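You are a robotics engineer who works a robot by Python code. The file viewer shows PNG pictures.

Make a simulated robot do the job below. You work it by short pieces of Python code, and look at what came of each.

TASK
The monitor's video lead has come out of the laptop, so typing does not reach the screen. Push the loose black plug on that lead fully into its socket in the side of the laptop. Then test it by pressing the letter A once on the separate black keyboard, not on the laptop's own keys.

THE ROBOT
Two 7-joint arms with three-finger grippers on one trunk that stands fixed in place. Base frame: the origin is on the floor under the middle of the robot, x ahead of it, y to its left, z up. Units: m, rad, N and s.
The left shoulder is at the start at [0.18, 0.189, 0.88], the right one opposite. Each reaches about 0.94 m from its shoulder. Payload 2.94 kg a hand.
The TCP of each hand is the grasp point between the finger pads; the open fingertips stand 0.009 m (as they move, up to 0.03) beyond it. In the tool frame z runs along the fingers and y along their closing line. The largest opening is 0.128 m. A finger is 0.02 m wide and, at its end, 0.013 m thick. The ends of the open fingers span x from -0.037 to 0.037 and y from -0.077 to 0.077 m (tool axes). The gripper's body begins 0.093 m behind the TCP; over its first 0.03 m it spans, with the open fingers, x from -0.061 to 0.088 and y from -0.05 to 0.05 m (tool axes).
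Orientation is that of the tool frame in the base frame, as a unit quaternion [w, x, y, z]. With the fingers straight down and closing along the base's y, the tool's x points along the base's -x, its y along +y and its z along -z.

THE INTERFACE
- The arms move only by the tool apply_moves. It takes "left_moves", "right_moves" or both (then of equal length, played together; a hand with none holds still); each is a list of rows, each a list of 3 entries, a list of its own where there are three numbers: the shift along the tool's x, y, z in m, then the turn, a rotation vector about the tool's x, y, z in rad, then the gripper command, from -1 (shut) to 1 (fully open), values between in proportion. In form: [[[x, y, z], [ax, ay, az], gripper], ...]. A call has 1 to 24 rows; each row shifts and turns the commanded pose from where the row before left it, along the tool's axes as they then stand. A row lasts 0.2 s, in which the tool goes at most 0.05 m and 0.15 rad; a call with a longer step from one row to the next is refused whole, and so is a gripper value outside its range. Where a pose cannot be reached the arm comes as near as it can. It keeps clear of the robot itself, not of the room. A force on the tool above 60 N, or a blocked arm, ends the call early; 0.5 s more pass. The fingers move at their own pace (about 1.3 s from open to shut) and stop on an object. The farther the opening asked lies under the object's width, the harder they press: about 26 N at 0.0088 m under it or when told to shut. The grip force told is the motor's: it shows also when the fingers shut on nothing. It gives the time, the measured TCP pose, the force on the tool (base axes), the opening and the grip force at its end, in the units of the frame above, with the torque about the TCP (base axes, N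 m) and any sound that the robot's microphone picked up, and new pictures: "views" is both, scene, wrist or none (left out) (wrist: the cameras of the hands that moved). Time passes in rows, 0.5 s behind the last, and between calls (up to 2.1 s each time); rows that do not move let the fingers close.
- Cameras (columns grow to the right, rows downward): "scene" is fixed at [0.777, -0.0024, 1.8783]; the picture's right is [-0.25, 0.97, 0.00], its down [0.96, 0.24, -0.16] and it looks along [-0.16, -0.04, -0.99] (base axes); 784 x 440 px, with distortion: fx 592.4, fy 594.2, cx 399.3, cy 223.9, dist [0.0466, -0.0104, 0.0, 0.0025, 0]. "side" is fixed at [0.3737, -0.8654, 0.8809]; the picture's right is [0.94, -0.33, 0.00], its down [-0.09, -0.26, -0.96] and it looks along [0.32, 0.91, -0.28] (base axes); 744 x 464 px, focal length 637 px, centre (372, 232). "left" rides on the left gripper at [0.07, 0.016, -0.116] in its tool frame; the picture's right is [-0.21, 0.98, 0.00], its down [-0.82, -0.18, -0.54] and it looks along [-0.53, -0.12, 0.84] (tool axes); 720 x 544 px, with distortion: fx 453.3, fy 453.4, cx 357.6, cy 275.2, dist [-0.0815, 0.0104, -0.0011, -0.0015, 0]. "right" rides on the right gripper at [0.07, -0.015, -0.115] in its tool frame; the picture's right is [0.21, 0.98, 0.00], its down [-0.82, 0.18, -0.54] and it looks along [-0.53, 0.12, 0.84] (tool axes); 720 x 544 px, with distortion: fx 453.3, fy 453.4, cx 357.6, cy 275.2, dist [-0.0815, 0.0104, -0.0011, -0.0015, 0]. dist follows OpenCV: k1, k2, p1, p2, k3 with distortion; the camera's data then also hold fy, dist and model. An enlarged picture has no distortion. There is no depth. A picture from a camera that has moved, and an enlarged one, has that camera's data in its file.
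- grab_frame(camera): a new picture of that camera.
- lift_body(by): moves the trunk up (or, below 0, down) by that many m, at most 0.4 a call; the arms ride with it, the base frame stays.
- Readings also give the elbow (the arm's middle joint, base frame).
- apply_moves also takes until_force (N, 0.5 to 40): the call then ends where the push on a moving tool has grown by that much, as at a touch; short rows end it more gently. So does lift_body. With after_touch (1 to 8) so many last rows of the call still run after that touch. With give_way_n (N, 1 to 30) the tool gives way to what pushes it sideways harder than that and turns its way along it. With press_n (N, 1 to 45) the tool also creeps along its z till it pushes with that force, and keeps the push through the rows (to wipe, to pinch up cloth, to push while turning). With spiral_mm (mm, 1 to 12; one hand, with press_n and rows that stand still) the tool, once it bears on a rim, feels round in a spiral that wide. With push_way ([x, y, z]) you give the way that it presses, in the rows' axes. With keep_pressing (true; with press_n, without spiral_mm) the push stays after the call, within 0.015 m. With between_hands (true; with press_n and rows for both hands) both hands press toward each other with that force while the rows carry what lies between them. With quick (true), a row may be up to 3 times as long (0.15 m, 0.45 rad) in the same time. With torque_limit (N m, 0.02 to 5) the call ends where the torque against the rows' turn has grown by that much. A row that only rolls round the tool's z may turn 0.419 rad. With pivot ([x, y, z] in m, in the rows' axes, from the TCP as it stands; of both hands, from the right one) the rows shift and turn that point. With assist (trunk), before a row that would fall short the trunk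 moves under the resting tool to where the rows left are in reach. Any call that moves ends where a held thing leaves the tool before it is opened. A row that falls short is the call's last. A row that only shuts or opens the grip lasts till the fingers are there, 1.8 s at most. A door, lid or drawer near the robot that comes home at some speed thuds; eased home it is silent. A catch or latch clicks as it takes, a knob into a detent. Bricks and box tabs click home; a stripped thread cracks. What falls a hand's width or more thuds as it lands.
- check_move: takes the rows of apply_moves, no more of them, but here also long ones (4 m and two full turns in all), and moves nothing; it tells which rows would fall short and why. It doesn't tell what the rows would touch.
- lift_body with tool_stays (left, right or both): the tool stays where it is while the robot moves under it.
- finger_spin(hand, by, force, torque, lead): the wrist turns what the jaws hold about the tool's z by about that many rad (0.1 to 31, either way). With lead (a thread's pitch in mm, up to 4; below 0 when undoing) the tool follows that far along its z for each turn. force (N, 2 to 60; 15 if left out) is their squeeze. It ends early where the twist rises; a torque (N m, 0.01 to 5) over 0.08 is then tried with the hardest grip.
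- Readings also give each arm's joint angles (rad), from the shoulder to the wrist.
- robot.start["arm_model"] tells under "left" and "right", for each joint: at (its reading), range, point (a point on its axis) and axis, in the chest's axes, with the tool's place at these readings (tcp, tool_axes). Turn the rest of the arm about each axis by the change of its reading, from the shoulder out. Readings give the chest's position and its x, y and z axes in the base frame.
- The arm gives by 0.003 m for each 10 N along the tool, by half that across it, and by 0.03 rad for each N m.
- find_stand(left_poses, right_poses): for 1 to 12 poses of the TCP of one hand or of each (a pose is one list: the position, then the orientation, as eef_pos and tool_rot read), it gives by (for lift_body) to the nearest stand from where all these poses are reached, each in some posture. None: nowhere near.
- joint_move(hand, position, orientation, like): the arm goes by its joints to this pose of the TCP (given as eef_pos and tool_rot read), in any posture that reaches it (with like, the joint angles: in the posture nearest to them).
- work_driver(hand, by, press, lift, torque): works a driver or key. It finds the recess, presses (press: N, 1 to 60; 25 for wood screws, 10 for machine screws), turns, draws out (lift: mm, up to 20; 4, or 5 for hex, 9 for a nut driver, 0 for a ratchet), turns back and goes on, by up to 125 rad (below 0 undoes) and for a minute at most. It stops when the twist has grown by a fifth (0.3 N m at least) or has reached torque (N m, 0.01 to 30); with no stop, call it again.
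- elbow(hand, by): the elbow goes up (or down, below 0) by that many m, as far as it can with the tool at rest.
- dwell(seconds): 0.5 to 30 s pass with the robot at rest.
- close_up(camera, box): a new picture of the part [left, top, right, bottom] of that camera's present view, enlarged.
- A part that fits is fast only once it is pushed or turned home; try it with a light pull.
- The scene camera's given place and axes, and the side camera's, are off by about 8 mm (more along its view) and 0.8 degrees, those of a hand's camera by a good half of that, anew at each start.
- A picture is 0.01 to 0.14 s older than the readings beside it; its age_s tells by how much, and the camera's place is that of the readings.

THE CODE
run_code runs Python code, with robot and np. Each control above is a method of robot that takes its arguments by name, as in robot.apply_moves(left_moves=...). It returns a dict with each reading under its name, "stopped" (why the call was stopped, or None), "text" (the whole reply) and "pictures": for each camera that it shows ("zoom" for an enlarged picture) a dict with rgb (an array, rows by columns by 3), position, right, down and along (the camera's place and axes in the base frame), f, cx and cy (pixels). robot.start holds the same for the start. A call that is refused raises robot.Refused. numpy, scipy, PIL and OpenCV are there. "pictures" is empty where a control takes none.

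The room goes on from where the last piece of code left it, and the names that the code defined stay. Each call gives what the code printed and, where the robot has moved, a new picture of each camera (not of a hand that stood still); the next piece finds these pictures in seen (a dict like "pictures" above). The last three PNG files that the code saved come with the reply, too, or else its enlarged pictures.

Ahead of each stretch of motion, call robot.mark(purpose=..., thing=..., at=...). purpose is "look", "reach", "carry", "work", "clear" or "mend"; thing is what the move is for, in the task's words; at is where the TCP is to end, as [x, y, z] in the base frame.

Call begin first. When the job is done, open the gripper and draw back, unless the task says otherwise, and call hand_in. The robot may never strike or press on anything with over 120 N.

Request:
begin()

```text
The code runs in /workdir/runs/start0.
clock: 0.0
left_eef_pos: [0.5735, 0.1125, 0.8075]
left_tool_rot: [0.0, 0.0, 1.0, -0.001]
left_wrist_force: [0.7, -0.9, -0.6]
left_torque: [-0.01, 0.03, -0.02]
left_opening: 0.1276
left_gripper_force: 0.0
left_joint angles: [2.131, 1.183, -0.756, 1.993, -1.354, 2.011, -1.791]
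left_elbow: [0.4782, 0.401, 0.8949]
right_eef_pos: [0.5674, -0.3678, 0.7902]
right_tool_rot: [0.001, 0.0, 1.0, 0.0]
right_wrist_force: [0.0, -0.4, -0.6]
right_torque: [-0.01, -0.01, 0.01]
right_opening: 0.1281
right_gripper_force: 0.0
right_joint angles: [1.398, 1.829, -0.262, 1.892, -1.299, 1.808, -2.519]
right_elbow: [0.2853, -0.5317, 0.9418]
trunk travel left (down, up): [-0.096, 0.451]
chest position: [0.1308, 0.0, 0.8859]
chest axes: [[0.7019, 0.0, -0.7123], [0.0, 1.0, 0.0], [0.7123, 0.0, 0.7019]]
at 0 s; pictures: scene, right, left, side
```

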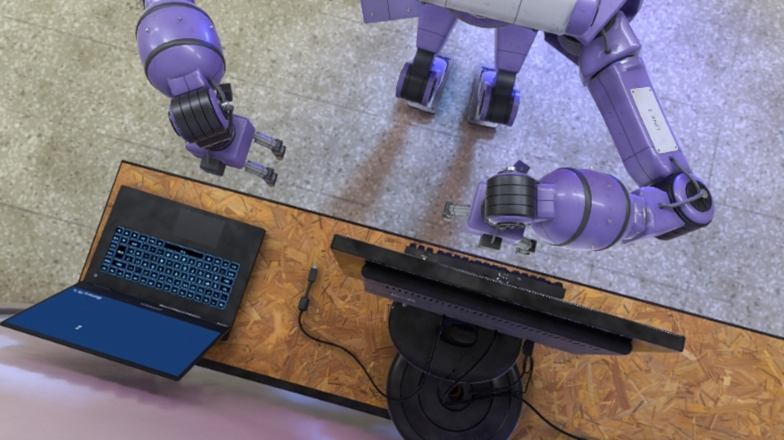

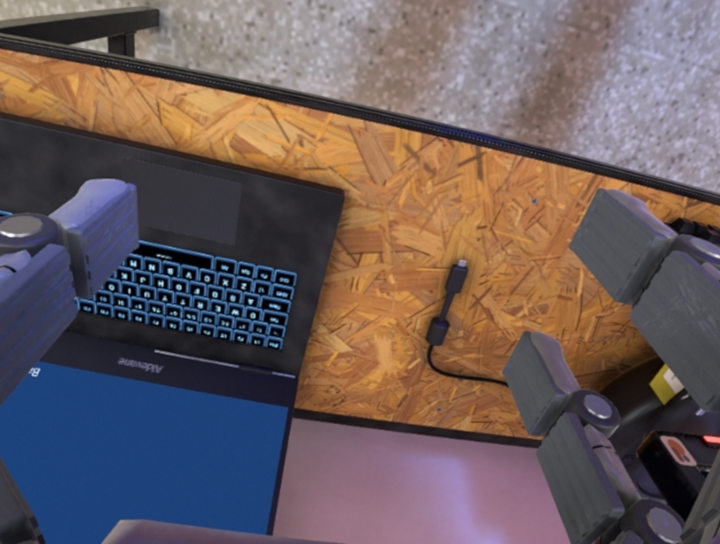

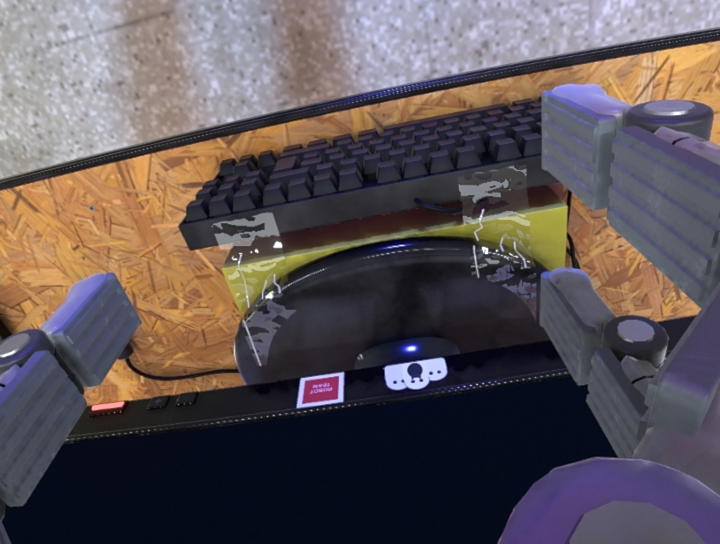

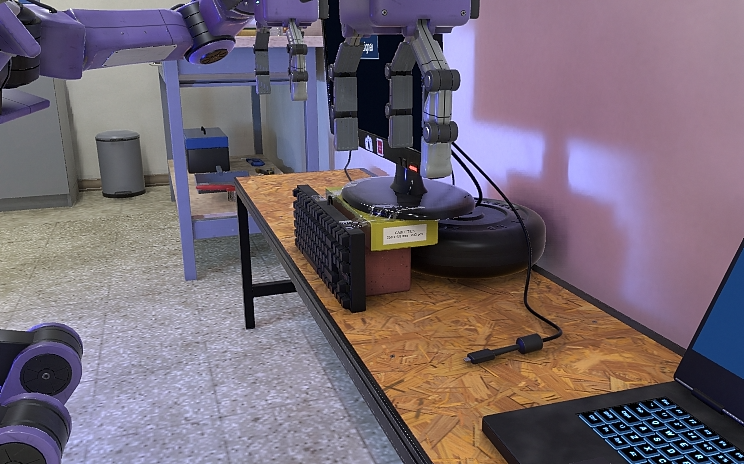

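```python
from PIL import Image
import json
S=robot.start
print(S.keys())
for k,v in S['pictures'].items():
    print(k,{a:(b if a!='rgb' else b.shape) for a,b in v.items()})
print(json.dumps(S['arm_model'],default=lambda o:o.tolist()))
def zoom(cam,box,name):
    r=robot.close_up(camera=cam,box=box)
    p=r['pictures']['zoom']
    Image.fromarray(p['rgb']).save(name)
    return p
z1=zoom('right',[390,230,520,370],'z1.png')
z2=zoom('side',[440,310,600,400],'z2.png')
z3=zoom('scene',[210,220,360,350],'z3.png')
for z in (z1,z2,z3): print({a:(b if a!='rgb' else b.shape) for a,b in z.items()})
```

```text
dict_keys(['stopped', 'text', 'clock', 'left_eef_pos', 'left_tool_rot', 'left_wrist_force', 'left_torque', 'left_opening', 'left_gripper_force', 'left_joint angles', 'left_elbow', 'right_eef_pos', 'right_tool_rot', 'right_wrist_force', 'right_torque', 'right_opening', 'right_gripper_force', 'right_joint angles', 'right_elbow', 'trunk travel left (down, up)', 'chest position', 'chest axes', 'pictures', 'arm_model'])
scene {'position': array([ 0.777 , -0.0024,  1.8783]), 'right': array([-0.2456,  0.9694,  0.    ]), 'down': array([ 0.9565,  0.2423, -0.1624]), 'along': array([-0.1575, -0.0399, -0.9867]), 'f': 592.4, 'cx': 399.3, 'cy': 223.9, 'fy': 594.2, 'dist': array([ 0.0466, -0.0104,  0.    ,  0.0025,  0.    ]), 'model': 'radial', 'age_s': 0.103, 'rgb': (440, 784, 3)}
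right {'position': array([ 0.4959, -0.3842,  0.9048]), 'right': array([-0.2121,  0.9773,  0.0017]), 'down': array([0.8222, 0.1775, 0.5409]), 'along': array([ 0.5283,  0.1161, -0.8411]), 'f': 453.3, 'cx': 357.6, 'cy': 275.2, 'fy': 453.4, 'dist': array([-0.0815,  0.0104, -0.0011, -0.0015,  0.    ]), 'model': 'radial', 'age_s': 0.089, 'rgb': (544, 720, 3)}
left {'position': array([0.5026, 0.1285, 0.9233]), 'right': array([ 0.2137,  0.9769, -0.0018]), 'down': array([ 0.8219, -0.1788,  0.5408]), 'along': array([ 0.528 , -0.1171, -0.8411]), 'f': 453.3, 'cx': 357.6, 'cy': 275.2, 'fy': 453.4, 'dist': array([-0.0815,  0.0104, -0.0011, -0.0015,  0.    ]), 'model': 'radial', 'age_s': 0.097, 'rgb': (544, 720, 3)}
side {'position': array([ 0.3737, -0.8654,  0.8809]), 'right': array([ 0.9444, -0.3289,  0.    ]), 'down': array([-0.0909, -0.261 , -0.961 ]), 'along': array([ 0.3161,  0.9076, -0.2764]), 'f': 637.4, 'cx': 372.0, 'cy': 232.0, 'age_s': 0.114, 'rgb': (464, 744, 3)}
{"left": {"at": [2.13035, 1.18368, -0.75503, 1.99369, -1.35368, 2.00992, -1.79158], "range": [[-1.15192, 2.96706], [-0.40143, 2.56563], [-2.56563, 2.56563], [0.03491, 2.51327], [-2.86234, 2.86234], [-2.00713, 2.00713], [-3.00197, 3.00197]], "point": [[0.02, 0.1256, 0.0], [0.0383, 0.1888, 0.0315], [0.097, 0.2586, 0.0916], [0.2359, 0.4002, 0.2546], [0.2344, 0.3147, 0.3269], [0.197, 0.1129, 0.4274], [0.2362, 0.1129, 0.3888]], "axis": [[0.0, -0.9553, -0.2955], [-0.5309, -0.2504, 0.8096], [-0.5375, -0.6391, -0.5502], [0.8409, -0.358, -0.4058], [0.1637, 0.8831, -0.4398], [0.6849, 0.2191, 0.6949], [-0.7123, 0.0001, 0.7019]], "slides": [false, false, false, false, false, false, false], "tcp": [0.3665, 0.1129, 0.2604], "tool_axes": [[-0.7019, -0.0002, -0.7123], [0.0, 1.0, -0.0002], [0.7123, -0.0001, -0.7019]]}, "right": {"at":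 [1.39871, 1.82945, -0.26267, 1.89211, -1.29818, 1.80868, -2.51886], "range": [[-1.15192, 2.96706], [-0.40143, 2.56563], [-2.56563, 2.56563], [0.03491, 2.51327], [-2.86234, 2.86234], [-2.00713, 2.00713], [-3.00197, 3.00197]], "point": [[0.02, -0.1256, 0.0], [0.0412, -0.1933, 0.0171], [0.0457, -0.2978, 0.0486], [0.0692, -0.5328, 0.1491], [0.1161, -0.4976, 0.2445], [0.2044, -0.3682, 0.4108], [0.2436, -0.3682, 0.3722]], "axis": [[0.0, -0.9553, 0.2955], [-0.1712, -0.2912, -0.9412], [0.0407, -0.9566, 0.2885], [-0.9062, 0.0863, 0.414], [0.3865, 0.5661, 0.7281], [-0.4091, 0.8128, -0.4148], [0.7122, 0.0003, -0.702]], "slides": [false, false, false, false, false, false, false], "tcp": [0.374, -0.3682, 0.2437], "tool_axes": [[-0.702, 0.0008, -0.7122], [0.0004, 1.0, 0.0008], [0.7122, 0.0003, -0.702]]}}
{'position': array([ 0.4959, -0.3842,  0.9048]), 'right': array([-0.2121,  0.9773,  0.0017]), 'down': array([0.8222, 0.1775, 0.5409]), 'along': array([ 0.5283,  0.1161, -0.8411]), 'f': 1743.4, 'cx': -20.0, 'cy': 175.6, 'age_s': 0.089, 'rgb': (546, 720, 3)}
{'position': array([ 0.3737, -0.8654,  0.8809]), 'right': array([ 0.9444, -0.3289,  0.    ]), 'down': array([-0.0909, -0.261 , -0.961 ]), 'along': array([ 0.3161,  0.9076, -0.2764]), 'f': 2964.0, 'cx': -316.2, 'cy': -340.0, 'age_s': 0.114, 'rgb': (464, 744, 3)}
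{'position': array([ 0.777 , -0.0024,  1.8783]), 'right': array([-0.2456,  0.9694,  0.    ]), 'down': array([ 0.9565,  0.2423, -0.1624]), 'along': array([-0.1575, -0.0399, -0.9867]), 'f': 2030.8, 'cx': 783.1, 'cy': 13.2, 'age_s': 0.103, 'rgb': (443, 784, 3)}
at 0 s; pictures: z1.png, z2.png, z3.png
```

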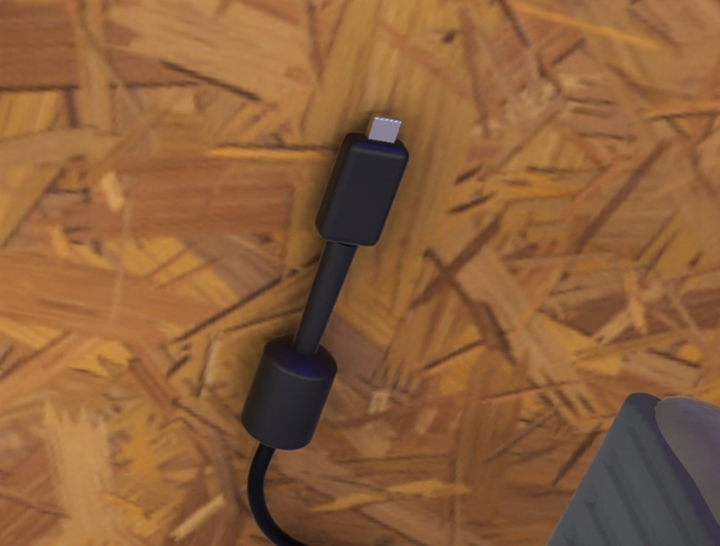

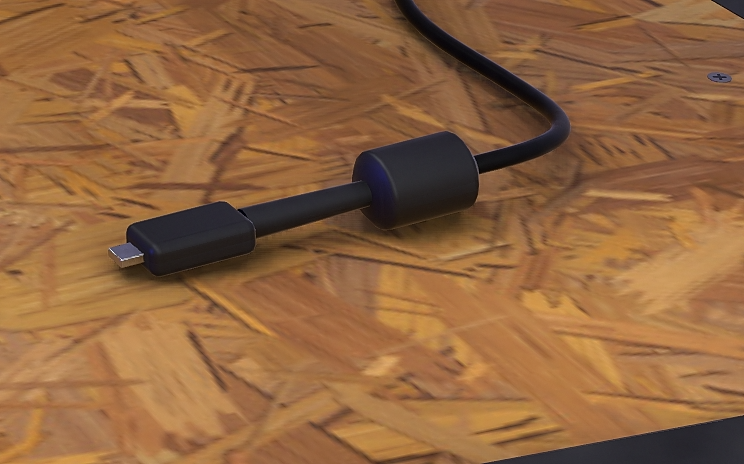

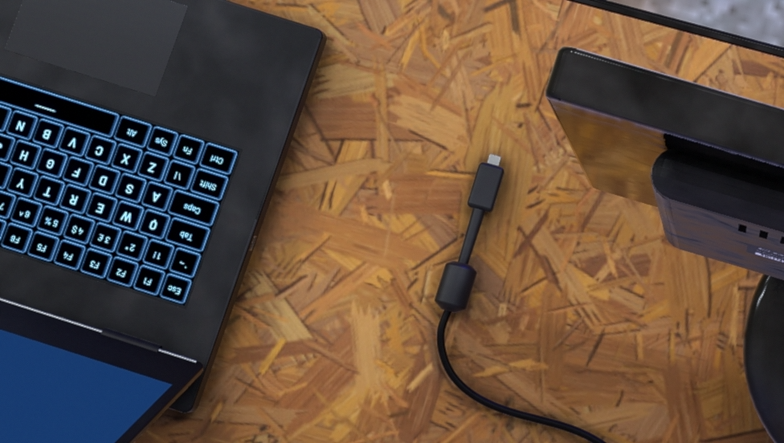

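```python
import cv2
def ray(p,u,v):
    fy=p.get('fy',p['f'])
    if 'dist' in p and p['dist'] is not None:
        K=np.array([[p['f'],0,p['cx']],[0,fy,p['cy']],[0,0,1.]])
        x,y=cv2.undistortPoints(np.array([[[u,v]]],float),K,np.array(p['dist'],float))[0,0]
    else:
        x,y=(u-p['cx'])/p['f'],(v-p['cy'])/fy
    d=x*np.array(p['right'])+y*np.array(p['down'])+np.array(p['along'])
    return np.array(p['position']),d/np.linalg.norm(d)
def tri(*rays):
    A=np.zeros((3,3));b=np.zeros(3)
    for o,d in rays:
        M=np.eye(3)-np.outer(d,d);A+=M;b+=M@o
    x=np.linalg.solve(A,b)
    return x,[float(np.linalg.norm(np.cross(x-o,d))) for o,d in rays]
def onz(r,z):
    o,d=r;return o+d*(z-o[2])/d[2]
def proj(p,X):
    q=np.array(X)-np.array(p['position'])
    x,y,z=q@p['right'],q@p['down'],q@p['along']
    x/=z;y/=z
    if 'dist' in p:
        k1,k2,p1,p2,k3=p['dist'];r2=x*x+y*y;s=1+k1*r2+k2*r2*r2
        x,y=x*s+2*p1*x*y+p2*(r2+2*x*x),y*s+p1*(r2+2*y*y)+2*p2*x*y
    return np.array([p['f']*x+p['cx'],p.get('fy',p['f'])*y+p['cy']])
np.set_printoptions(precision=4,suppress=True)
print('tip',tri(ray(z1,388,118),ray(z2,114,255),ray(z3,495,155)))
print('tip r+s',tri(ray(z1,388,118),ray(z2,114,255)))
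print('ferrite',tri(ray(z1,290,392),ray(z2,416,180),ray(z3,456,286)))
z4=zoom('scene',[205,255,285,345],'z4.png')
z5=zoom('side',[458,342,508,372],'z5.png')
z6=zoom('right',[435,250,483,300],'z6.png')
```

```text
tip (array([ 0.7068, -0.2269,  0.51  ]), [0.0030102169747389857, 0.009759744136747277, 0.007793340387418957])
tip r+s (array([ 0.7102, -0.229 ,  0.5098]), [0.00605703574763717, 0.006057035747637264])
ferrite (array([ 0.7974, -0.2274,  0.517 ]), [0.0035859151516024913, 0.010589358109338004, 0.007537199685018394])
at 0 s; pictures: z4.png, z5.png, z6.png
```

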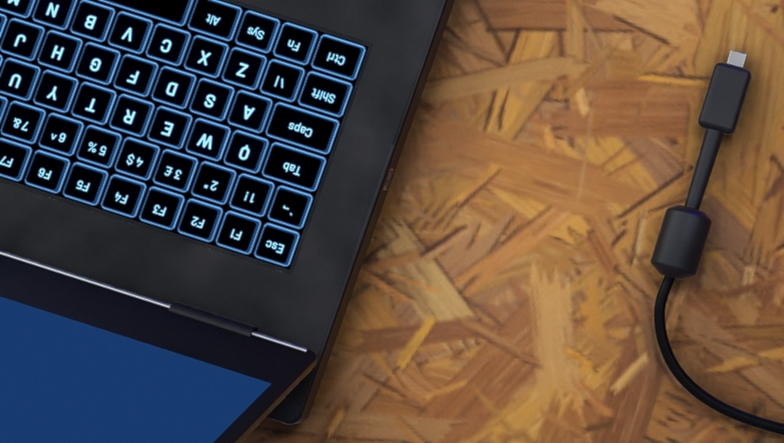

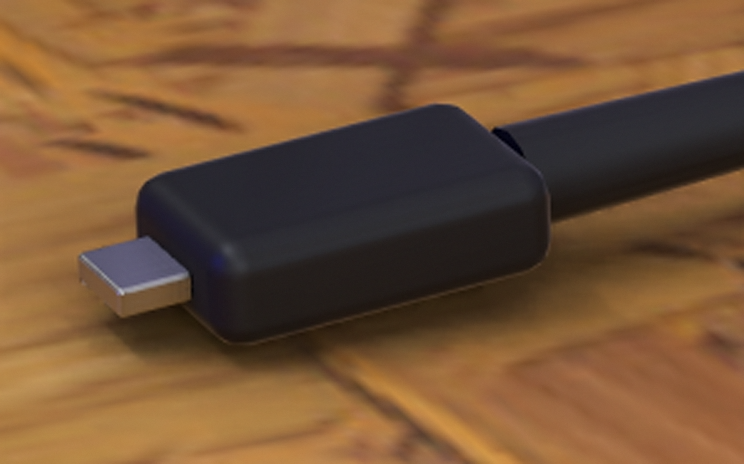

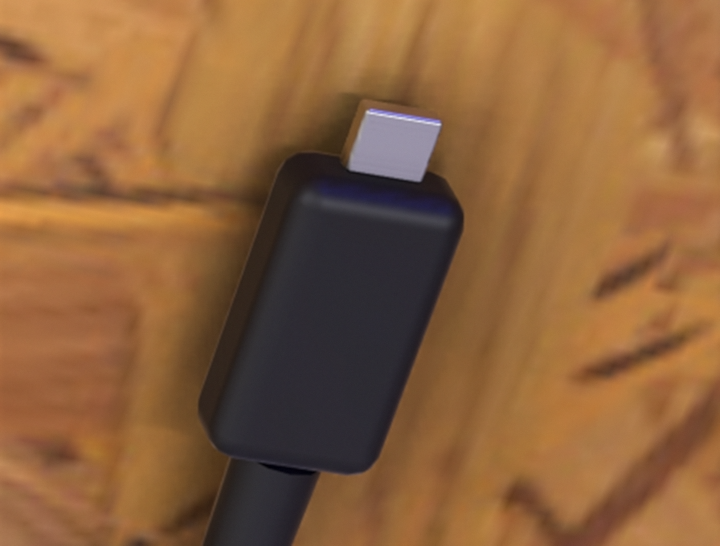

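```python
z7=zoom('scene',[228,278,262,304],'z7.png')
z8=zoom('side',[240,0,500,190],'z8.png')
z9=zoom('side',[270,175,420,320],'z9.png')
```

```text
at 0 s; pictures: z7.png, z8.png, z9.png
```

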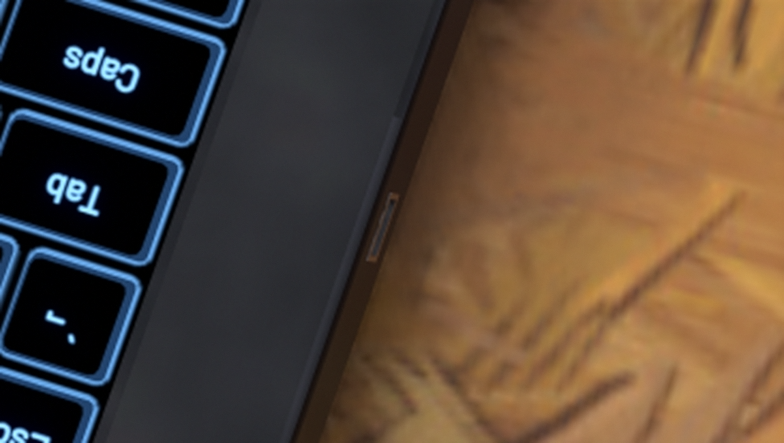

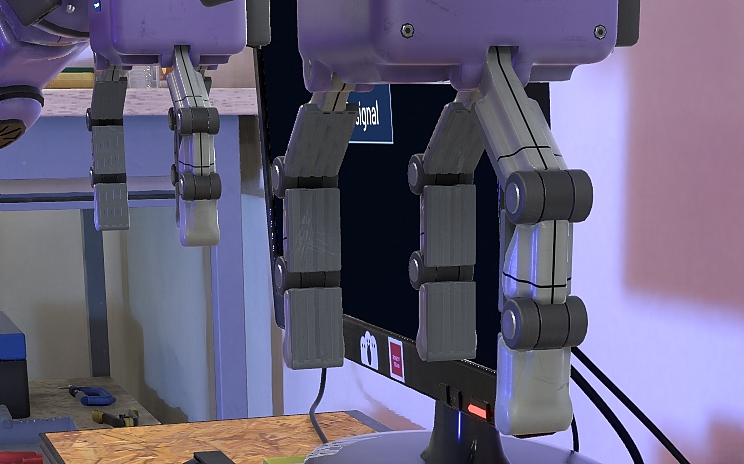

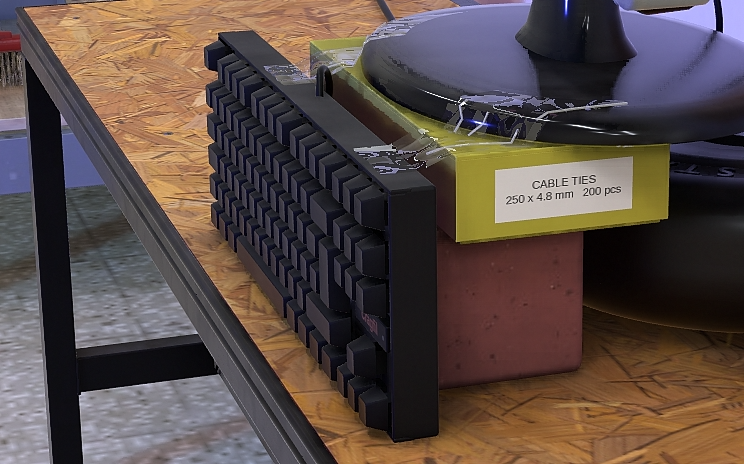

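```python
from scipy.spatial.transform import Rotation as Rot
from scipy.optimize import least_squares
import pickle
def cu(cam,box):
    return robot.close_up(camera=cam,box=[int(b) for b in box])['pictures']['zoom']
def tiles(cam,x0,y0,x1,y1,w,h):
    out=[]
    for y in np.linspace(y0,y1-h,int(np.ceil((y1-y0)/h))):
        for x in np.linspace(x0,x1-w,int(np.ceil((x1-x0)/w))):
            out.append(cu(cam,[x,y,x+w,y+h]))
    return out
V={}
V['r0']=dict(cam='right',t=tiles('right',0,50,720,440,240,181),pos=np.array(S['right_eef_pos']),q=np.array(S['right_tool_rot']))
V['l0']=dict(cam='left',t=tiles('left',0,30,720,392,240,181),pos=np.array(S['left_eef_pos']),q=np.array(S['left_tool_rot']))
V['scene']=dict(cam='scene',t=tiles('scene',80,155,784,440,176,99))
V['side']=dict(cam='side',t=tiles('side',230,165,744,464,186,116))
print({k:len(v['t']) for k,v in V.items()})
P0=S['pictures']
for nm,a,b,c in [('laptop front corner',(343,191),(484,418),(265,230)),('hinge corner',(297,377),(675,377),(229,327))]:
    print(nm,tri(ray(P0['right'],*a),ray(P0['side'],*b),ray(P0['scene'],*c)))
print('socket',onz(ray(z7,383,228),0.515))
for z in (0.66,0.7,1.0,1.05): print('mon',z,onz(ray(P0['scene'],335,236),z),onz(ray(P0['scene'],331,248),z),onz(ray(P0['scene'],346,276),z),onz(ray(P0['scene'],685,337),z))
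print('red led',tri(ray(P0['left'],108,408),ray(P0['side'],414,168)))
print('kbd corner',tri(ray(P0['left'],180,226),ray(z9,388,193)))
a=zoom('right',[480,170,720,440],'a.png');b=zoom('left',[480,60,720,420],'b.png');c=zoom('left',[0,260,120,400],'c.png')
```

```text
{'r0': 9, 'l0': 6, 'scene': 12, 'side': 9}
laptop front corner (array([ 0.657 , -0.3618,  0.5191]), [0.004450434425353134, 0.011779721339870744, 0.008796715358090373])
hinge corner (array([ 0.8874, -0.3735,  0.5299]), [0.003901405511640387, 0.011297542697398917, 0.007656921369792658])
socket [ 0.7974 -0.3624  0.515 ]
mon 0.66 [ 0.64   -0.1749  0.66  ] [ 0.6661 -0.1764  0.66  ] [ 0.7142 -0.1313  0.66  ] [0.6637 0.5559 0.66  ]
mon 0.7 [ 0.6445 -0.1693  0.7   ] [ 0.6698 -0.1707  0.7   ] [ 0.7163 -0.1271  0.7   ] [0.6674 0.5375 0.7   ]
mon 1.0 [ 0.6782 -0.1268  1.    ] [ 0.6971 -0.1278  1.    ] [ 0.7318 -0.0953  1.    ] [0.6953 0.4001 1.    ]
mon 1.05 [ 0.6838 -0.1197  1.05  ] [ 0.7016 -0.1207  1.05  ] [ 0.7343 -0.09    1.05  ] [0.7    0.3772 1.05  ]
red led (array([ 0.7008, -0.0885,  0.7246]), [0.004140296727407516, 0.004140296727407498])
kbd corner (array([ 0.6253, -0.0345,  0.6242]), [0.004989698902561797, 0.00498969890256185])
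at 0 s; pictures: a.png, b.png, c.png
```

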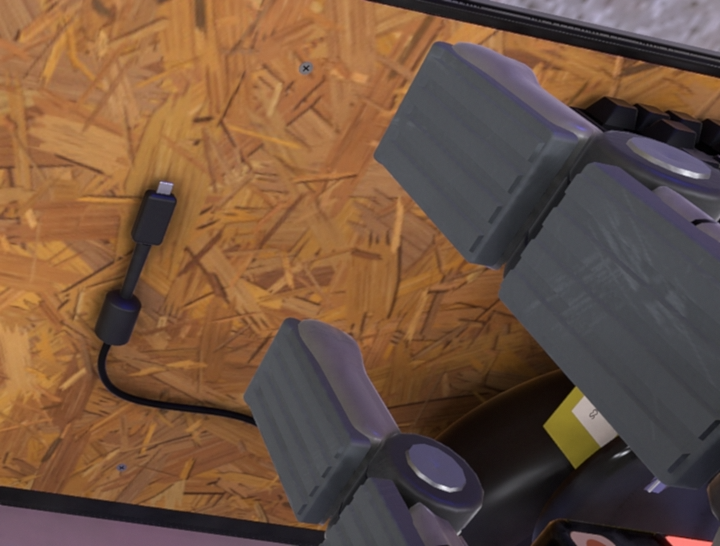

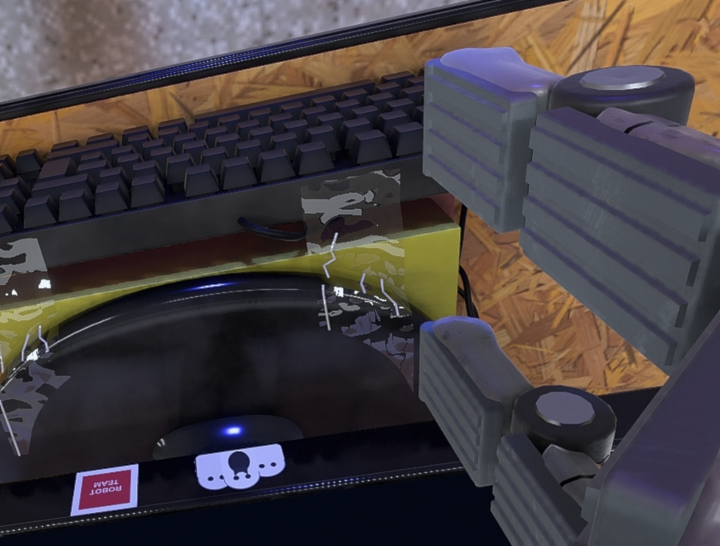

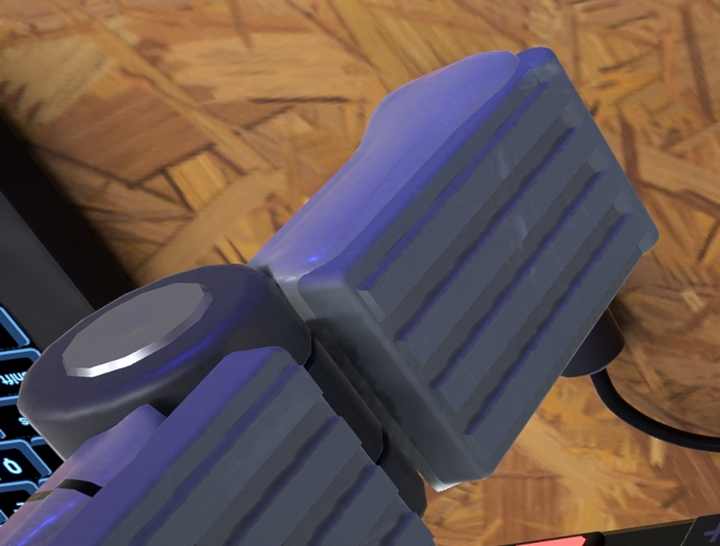

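```python
def Rq(q): return Rot.from_quat([q[1],q[2],q[3],q[0]]).as_matrix()
def qR(R):
    x,y,z,w=Rot.from_matrix(R).as_quat();return [w,x,y,z]
Rr=Rq(S['right_tool_rot']);pr=np.array(S['right_eef_pos'])
for uv in [(437,42),(374,155),(288,319),(245,398)]:
    o,d=ray(a,*uv);print(onz((Rr.T@(o-pr),Rr.T@d),0.009))
for uv in [(135,184),(139,246)]:
    o,d=ray(P0['right'],*uv);print(onz((Rr.T@(o-pr),Rr.T@d),0.009))
def projN(p,X):
    q=X-np.array(p['position'])
    z=q@p['along']
    return p['f']*(q@p['right'])/z+p['cx'],p['f']*(q@p['down'])/z+p['cy'],z
def ortho(ts,z,x0=0.55,x1=0.97,y0=-0.7,y1=0.6,res=0.0005):
    xs=np.arange(x0,x1,res);ys=np.arange(y0,y1,res)
    X=np.stack(np.meshgrid(xs,ys,indexing='ij')+[np.full((len(xs),len(ys)),z)] if False else [*np.meshgrid(xs,ys,indexing='ij'),np.full((len(xs),len(ys)),z)],-1)
    out=np.zeros((len(xs),len(ys),3),np.uint8);best=np.zeros(out.shape[:2])
    for p in ts:
        u,v,d=projN(p,X);h,w=p['rgb'].shape[:2]
        m=np.minimum(np.minimum(u,w-1-u),np.minimum(v,h-1-v));m[d<0.01]=-1
        im=cv2.remap(p['rgb'],u.astype(np.float32),v.astype(np.float32),cv2.INTER_LINEAR)
        k=m>best;out[k]=im[k];best[k]=m[k]
    return out
O={k:ortho(v['t'],0.505) for k,v in V.items()}
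Image.fromarray(np.vstack([O['r0'],O['scene']])).resize((1300,840)).save('o1.png')
Image.fromarray(np.vstack([O['l0'],O['side']])).resize((1300,840)).save('o2.png')
```

```text
[0.0388 0.0643 0.009 ]
[0.0187 0.064  0.009 ]
[-0.0169  0.0645  0.009 ]
[-0.0377  0.0644  0.009 ]
[ 0.0111 -0.0696  0.009 ]
[-0.01   -0.0692  0.009 ]
at 0 s; pictures: o1.png, o2.png
```

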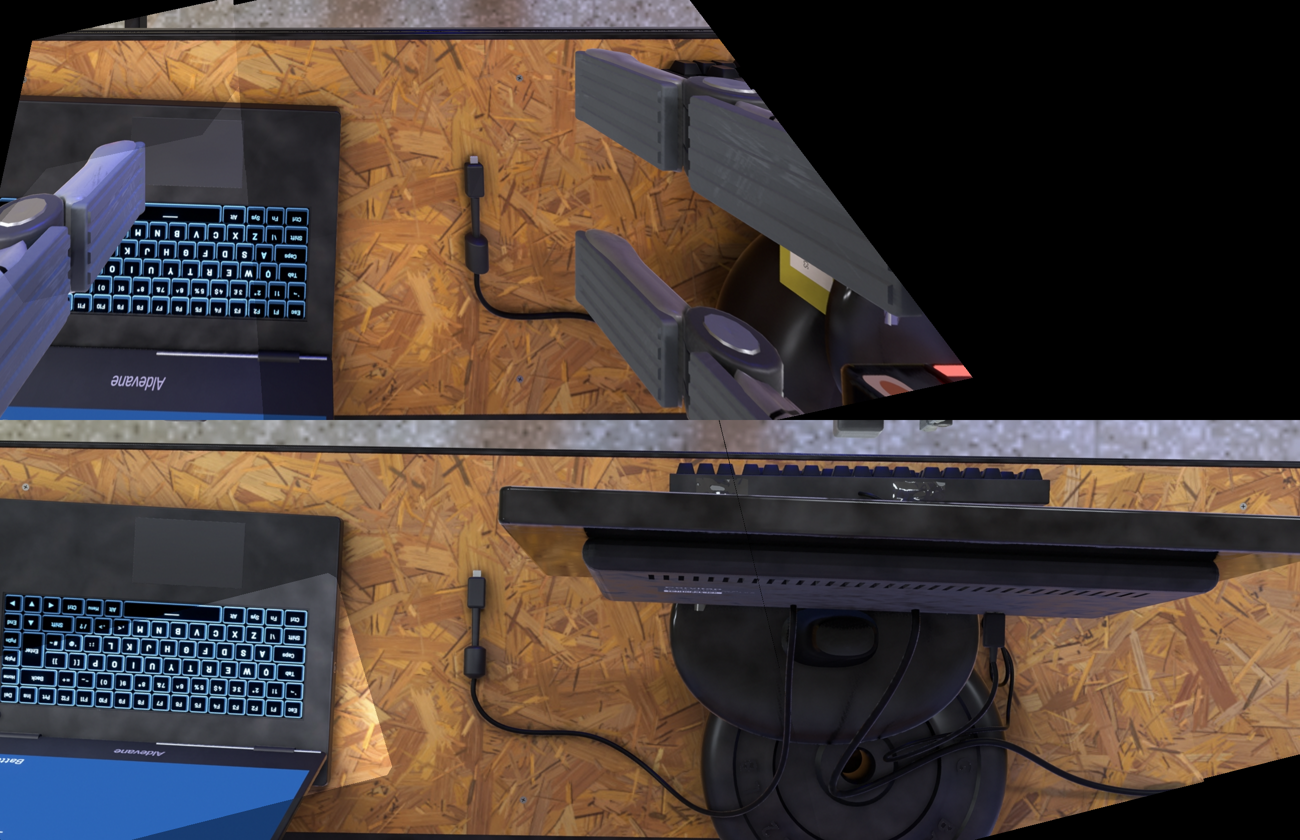

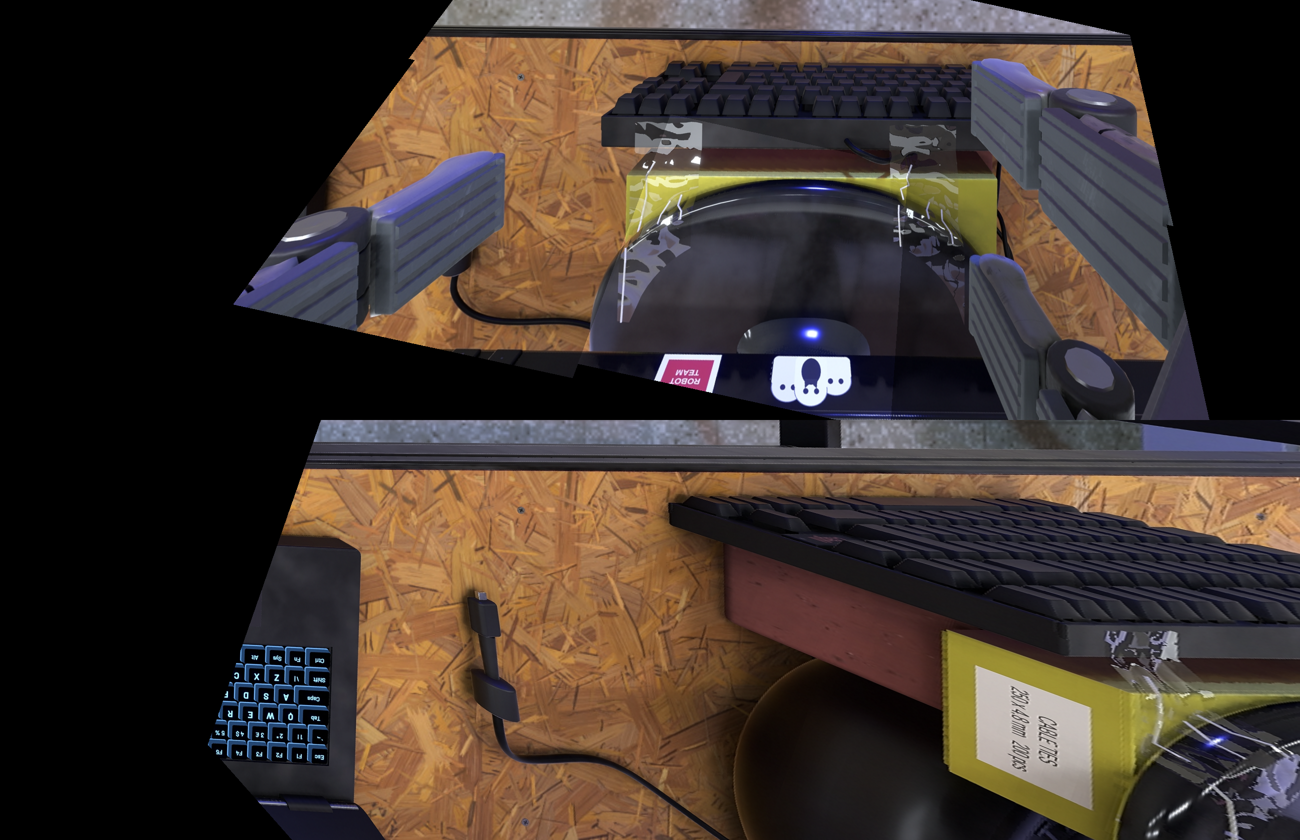

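```python
sift=cv2.SIFT_create(nfeatures=0,contrastThreshold=0.015)
def feats(v,z=0.505,res=0.0005,x0=0.585,x1=0.96,y0=-0.7,y1=0.6):
    im=ortho(v['t'],z,x0,x1,y0,y1,res)
    hsv=cv2.cvtColor(im,cv2.COLOR_RGB2HSV)
    m=((hsv[...,0]>3)&(hsv[...,0]<24)&(hsv[...,1]>80)&(hsv[...,2]>60)).astype(np.uint8)
    m=cv2.morphologyEx(m,cv2.MORPH_CLOSE,np.ones((5,5)));m=cv2.erode(m,np.ones((15,15)))
    g=cv2.cvtColor(im,cv2.COLOR_RGB2GRAY)
    kp,de=sift.detectAndCompute(g,m*255)
    X=np.array([[x0+k.pt[1]*res,y0+k.pt[0]*res,z] for k in kp])
    p=v['t'][0];Rc=np.stack([p['right'],p['down'],p['along']],1)
    q=(X-p['position'])@Rc
    u,_,vt=np.linalg.svd(Rc)
    v.update(X=X,de=de,n=q[:,:2]/q[:,2:],Rc=u@vt,pc=np.array(p['position']))
for k in V: feats(V[k]);print(k,len(V[k]['X']))
def match(a,b,maxd=0.04,N=150):
    A,B=V[a],V[b]
    ms=cv2.BFMatcher().knnMatch(A['de'],B['de'],k=2)
    g=[(m.queryIdx,m.trainIdx) for m,n in ms if m.distance<0.8*n.distance and np.linalg.norm(A['X'][m.queryIdx]-B['X'][m.trainIdx])<maxd]
    if len(g)<12: return None
    g=np.array(g)
    H,inl=cv2.findHomography(A['X'][g[:,0],:2]*1000,B['X'][g[:,1],:2]*1000,cv2.RANSAC,0.5)
    g=g[inl.ravel()>0]
    if len(g)<12: return None
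    print(a,b,len(g))
    return g[np.random.RandomState(0).permutation(len(g))[:N]]
import itertools
M={}
for a_,b_ in itertools.combinations(V,2):
    g=match(a_,b_)
    if g is not None: M[a_,b_]=g
cams=['right','left','scene','side']
def campose(v,x):
    i=cams.index(v['cam']);d=x[6*i:6*i+6]
    return v['pc']+v['Rc']@d[:3], v['Rc']@Rot.from_rotvec(d[3:]).as_matrix()
def hit(v,idx,x):
    p,R=campose(v,x);d=np.c_[v['n'][idx],np.ones(len(idx))]@R.T
    return p+d*((x[24]-p[2])/d[:,2])[:,None]
sig=np.r_[[.003]*3,[.005]*3,[.003]*3,[.005]*3,.005,.005,.01,[.009]*3,.005,.005,.01,[.009]*3]
def resid(x):
    r=[x[:24]/sig]
    for (a,b),g in M.items():
        r.append(((hit(V[a],g[:,0],x)-hit(V[b],g[:,1],x))[:,:2]).ravel()/0.0004)
    return np.concatenate(r)
x0=np.r_[np.zeros(24),0.505]
sol=least_squares(resid,x0,x_scale=0.01);CAL=sol.x
print(CAL[:24].reshape(4,6),CAL[24],np.std(sol.fun[24:])*0.4,'mm')
print(np.sqrt(np.diag(np.linalg.inv(sol.jac.T@sol.jac))))
```

```text
r0 4121
l0 2954
scene 6828
side 6337
r0 l0 1078
r0 scene 2219
r0 side 1823
l0 scene 1297
l0 side 1424
scene side 1817
[[ 0.0008  0.0005 -0.0017 -0.0003  0.0023  0.0071]
 [ 0.0003  0.0015  0.0046  0.0086  0.0099 -0.0058]
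 [-0.0046 -0.0038 -0.0012 -0.0054  0.0006 -0.0121]
 [-0.0073 -0.0034  0.0063 -0.0096 -0.0027  0.0069]] 0.5003483105194443 0.11979431033773502 mm
[0.0023 0.002  0.0019 0.0003 0.0015 0.0022 0.0024 0.002  0.002  0.0003
 0.0014 0.0022 0.0022 0.0023 0.0058 0.001  0.0009 0.0026 0.0026 0.0023
 0.0042 0.0001 0.0026 0.0008 0.003 ]
at 0 s; pictures: none, as the robot has not moved
```

```python
def C(p,cam):
    Rc=np.stack([p['right'],p['down'],p['along']],1);u,_,vt=np.linalg.svd(Rc)
    pp,R=campose(dict(cam=cam,pc=np.array(p['position']),Rc=u@vt),CAL)
    q=dict(p);q.update(position=pp,right=R[:,0],down=R[:,1],along=R[:,2]);return q
Z6,Z5,Z4,Z7=C(z6,'right'),C(z5,'side'),C(z4,'scene'),C(z7,'scene')
print('tip top -y',tri(ray(Z6,367,110),ray(Z5,122,291),ray(Z4,731,51)))
print('tip top +y',tri(ray(Z6,441,122),ray(Z5,80,256),ray(Z4,747,55)))
print('root top -y',tri(ray(Z6,349,170),ray(Z5,190,273),ray(Z4,727,63)))
print('root top +y',tri(ray(Z6,422,181),ray(Z5,148,237),ray(Z4,743,68)))
print('tip bottom -y',tri(ray(Z6,360,99),ray(Z5,122,318)))
Z1,Z2,Z3=C(z1,'right'),C(z2,'side'),C(z3,'scene')
print('ferrite',tri(ray(Z1,290,392),ray(Z2,416,180),ray(Z3,456,286)))
for z in (0.508,0.51,0.512):print('socket',onz(ray(Z7,383,228),z),onz(ray(Z7,394,194),z),onz(ray(Z7,371,261),z))
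Q={k:C(P0[k],k) for k in P0}
for nm,a_,b_,c_ in [('laptop front corner',(343,191),(484,418),(265,230)),('hinge corner',(297,377),(675,377),(229,327))]:
    print(nm,tri(ray(Q['right'],*a_),ray(Q['side'],*b_),ray(Q['scene'],*c_)))
print('mon lower corner',tri(ray(Q['side'],445,178),ray(Q['scene'],346,276)))
def grid(im,x0,y0,res,step=0.01):
    im=im.copy();h,w=im.shape[:2]
    for x in np.arange(np.ceil(x0/step)*step,x0+h*res,step):
        r=int(round((x-x0)/res));cv2.line(im,(0,r),(12,r),(0,255,0),1);cv2.putText(im,'%.3f'%x,(14,r+4),0,0.4,(255,255,255),1)
        for y in np.arange(np.ceil(y0/step)*step,y0+w*res,step):
            c=int(round((y-y0)/res));cv2.circle(im,(c,r),1,(0,255,0),-1)
    for y in np.arange(np.ceil(y0/step)*step,y0+w*res,step):
        c=int(round((y-y0)/res));cv2.putText(im,'%.3f'%y,(c-20,12),0,0.35,(255,255,255),1)
    return im
zs=C(cu('scene',[285,258,335,320]),'scene')
Image.fromarray(np.hstack([grid(ortho([p],0.509,0.70,0.83,-0.26,-0.19,0.00015),0.70,-0.26,0.00015) for p in (zs,Z1)])).save('o1.png')
a=zoom('side',[330,100,520,240],'a.png')
b=zoom('scene',[0,270,230,400],'b.png')
```

```text
tip top -y (array([ 0.7072, -0.2273,  0.506 ]), [0.00011218157636595895, 7.912559467827335e-05, 4.354645042978052e-05])
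tip top +y (array([ 0.7072, -0.2197,  0.5054]), [7.035245944084222e-05, 9.48204902814826e-05, 0.00013326877494909721])
root top -y (array([ 0.7133, -0.2274,  0.5067]), [0.00020013474784986128, 0.00018652230928777465, 0.00014462004639702187])
root top +y (array([ 0.7135, -0.2197,  0.5061]), [3.6450199877722356e-05, 8.31314906486485e-05, 5.218155350100887e-05])
tip bottom -y (array([ 0.7073, -0.2275,  0.5036]), [1.0781866392299386e-05, 1.0781866392168253e-05])
ferrite (array([ 0.7982, -0.2238,  0.5121]), [0.00032077325483576783, 0.00042700354382352513, 0.0002660346786757629])
socket [ 0.8058 -0.3641  0.508 ] [ 0.8007 -0.364   0.508 ] [ 0.8108 -0.3644  0.508 ]
socket [ 0.8057 -0.3636  0.51  ] [ 0.8006 -0.3635  0.51  ] [ 0.8108 -0.3638  0.51  ]
socket [ 0.8057 -0.363   0.512 ] [ 0.8006 -0.363   0.512 ] [ 0.8107 -0.3633  0.512 ]
laptop front corner (array([ 0.6572, -0.3594,  0.5152]), [0.003344410875712871, 0.0024382664659920454, 0.001503134300826145])
hinge corner (array([ 0.89  , -0.3699,  0.5241]), [0.00038389377639831067, 0.0006030693111255129, 0.00031752771257436265])
mon lower corner (array([ 0.7211, -0.1269,  0.7143]), [0.0004886470326540482, 0.0004886470326537696])
at 0 s; pictures: o1.png, a.png, b.png
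```

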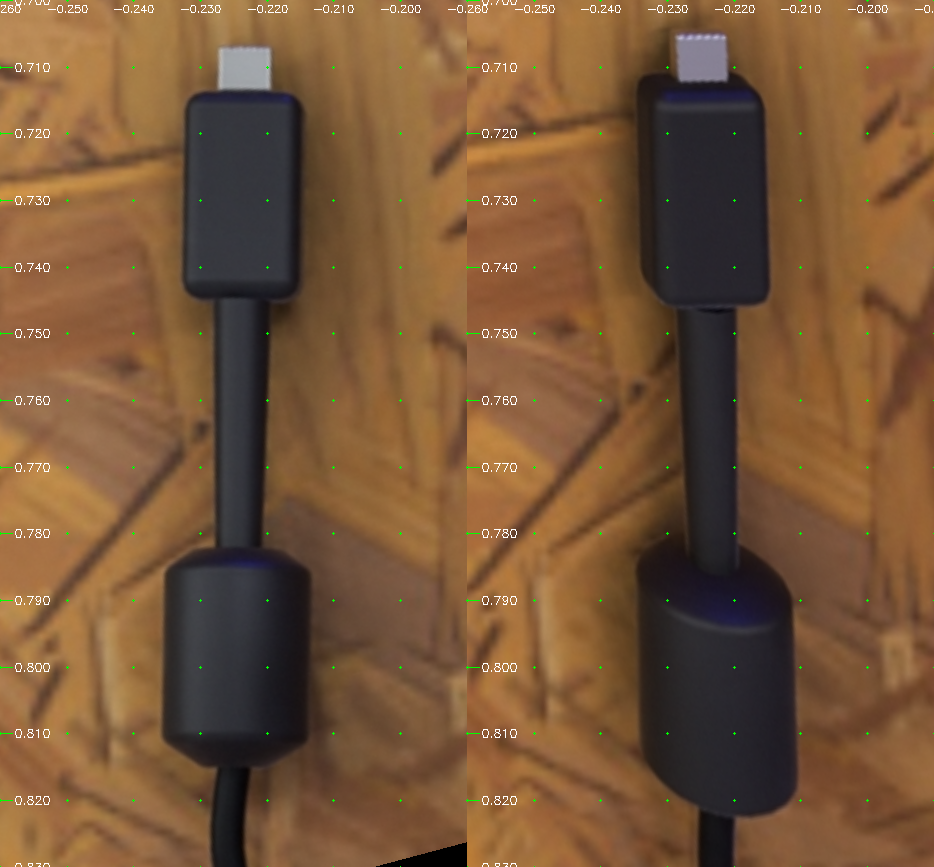

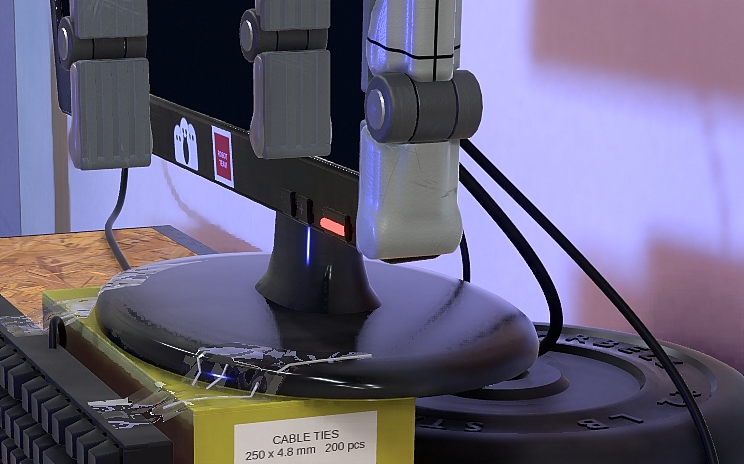

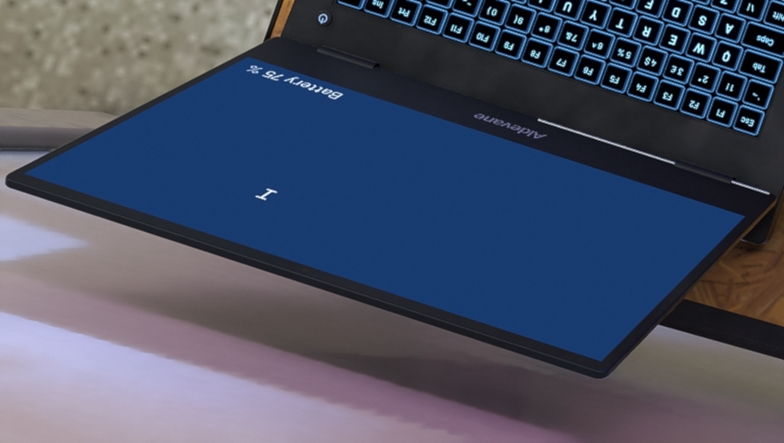

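```python
LAST=dict(S)
def pose(h): return np.array(LAST[h+'_eef_pos'],float),Rq(LAST[h+'_tool_rot'])
def gcmd(w): return float(np.clip(2*w/0.128-1,-1,1))
def rows_from(p,R,wps):
    rows=[]
    for P_,R_,g in wps:
        rows.append([(R.T@(P_-p)).tolist(),Rot.from_matrix(R.T@R_).as_rotvec().tolist(),float(g)]);p,R=P_,R_
    return rows
def Rz(a): return Rot.from_rotvec([0,0,a]).as_matrix()
def Ry(a): return Rot.from_rotvec([0,a,0]).as_matrix()
def Rx(a): return Rot.from_rotvec([a,0,0]).as_matrix()
def prof(n,ramp=3):
    v=np.minimum(1,np.minimum(np.arange(1,n+1),np.arange(n,0,-1))/ramp);return np.cumsum(v)/v.sum()
def go(**k):
    k.setdefault('views','none')
    r=robot.apply_moves(**k);LAST.update(r);print(r['text']);return r
p,R=pose('right')
R0=np.diag([-1.,1,-1]);pitch=np.radians(4.65)
Rg=Ry(-pitch)@Rz(-np.pi)@R0;print(Rg)
pg=np.array([0.738,-0.2237,0.572])
s=prof(24,4);sr=prof(24,3)
wps=[(p+(pg-p)*a,Ry(-pitch*b)@Rz(-np.pi*b)@R0,1+(gcmd(0.036)-1)*min(1,a*1.2)) for a,b in zip(s,sr)]
rows1=rows_from(p,R,wps)
print(max(np.linalg.norm(r[1]) for r in rows1))
print(robot.check_move(right_moves=rows1)['text'])
Ri=Rz(np.radians(90-2.7))@np.diag([1.,-1,-1])
print(robot.find_stand(right_poses=[[0.738,-0.2237,0.53]+qR(Rg),[0.807,-0.34,0.535]+qR(Ri),[0.807,-0.29,0.535]+qR(Ri)])['text'])
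```

```text
[[ 0.9967  0.      0.0811]
 [ 0.     -1.      0.    ]
 [ 0.0811  0.     -0.9967]]
0.14284722662509092
every row is in reach
by: None
at 0 s; pictures: scene, side
```

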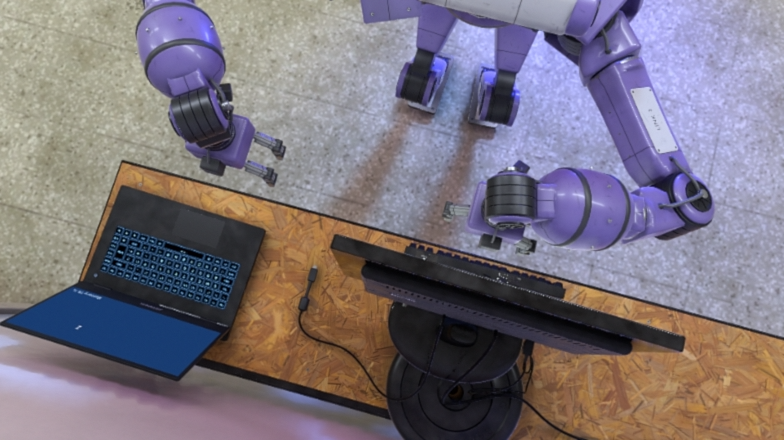

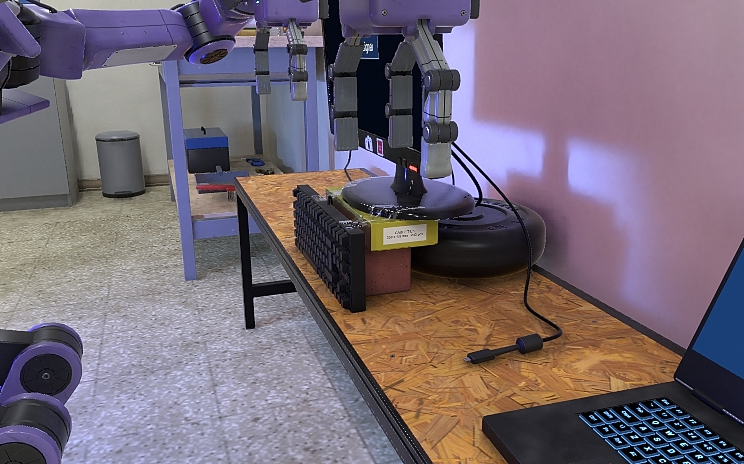

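```python
for ps in [[0.738,-0.2237,0.53]+qR(Rg),[0.807,-0.34,0.535]+qR(Ri),[0.807,-0.29,0.535]+qR(Ri)]:
    print(robot.find_stand(right_poses=[[float(t) for t in ps]])['text'])
base=[wps[5],wps[11],wps[17],wps[23],(np.array([0.738,-0.2237,0.53]),Rg,-1)]
for tgt in ([0.807,-0.32,0.54],[0.807,-0.34,0.535]):
    print(robot.check_move(right_moves=rows_from(p,R,base+[(np.array(tgt),Ri,-1)]))['text'])
AM=S['arm_model']
def fk(h,q,cp=None,ca=None):
    m=AM[h];cp=np.array(LAST['chest position'] if cp is None else cp);ca=np.array(LAST['chest axes'] if ca is None else ca).T
    Rm=np.eye(3);t=np.zeros(3);pts=[]
    for i in range(7):
        pt=np.array(m['point'][i]);ax=np.array(m['axis'][i]);ax=ax/np.linalg.norm(ax)
        pts.append(cp+ca@(Rm@pt+t))
        Rj=Rot.from_rotvec(ax*(q[i]-m['at'][i])).as_matrix()
        t=Rm@(pt-Rj@pt)+t;Rm=Rm@Rj
    return cp+ca@(Rm@np.array(m['tcp'])+t),ca@Rm@np.array(m['tool_axes']).T,np.array(pts)
print(fk('right',S['right_joint angles']))
```

```text
by: 0.0
by: None
by: None
right hand would fall short: row 6 (row 6: the arm would meet the robot's body; short by 0.044 m and 0.559 rad; no clear posture reaches the last pose from here; it does with the tool turned by [0.175, -0.192, 0.0] rad about the base axes; with assist the robot looks for a place from which the rows are in reach)
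right hand would fall short: row 6 (row 6: the arm would meet the robot's body; short by 0.049 m and 0.541 rad; no clear posture reaches the last pose from here; it does with the tool turned by [0.175, -0.192, 0.0] rad about the base axes; with assist the robot looks for a place from which the rows are in reach)
(array([ 0.5672, -0.3682,  0.7904]), array([[-1.    ,  0.0008,  0.0007],
       [ 0.0007,  1.    ,  0.0004],
       [-0.0007,  0.0004, -1.    ]]), array([[ 0.1448, -0.1256,  0.8717],
       [ 0.1719, -0.1933,  0.8685],
       [ 0.1975, -0.2978,  0.8874],
       [ 0.2856, -0.5328,  0.9411],
       [ 0.3865, -0.4976,  0.9747],
       [ 0.5669, -0.3682,  1.0285],
       [ 0.567 , -0.3682,  0.9735]]))
at 0 s; pictures: scene, side
```

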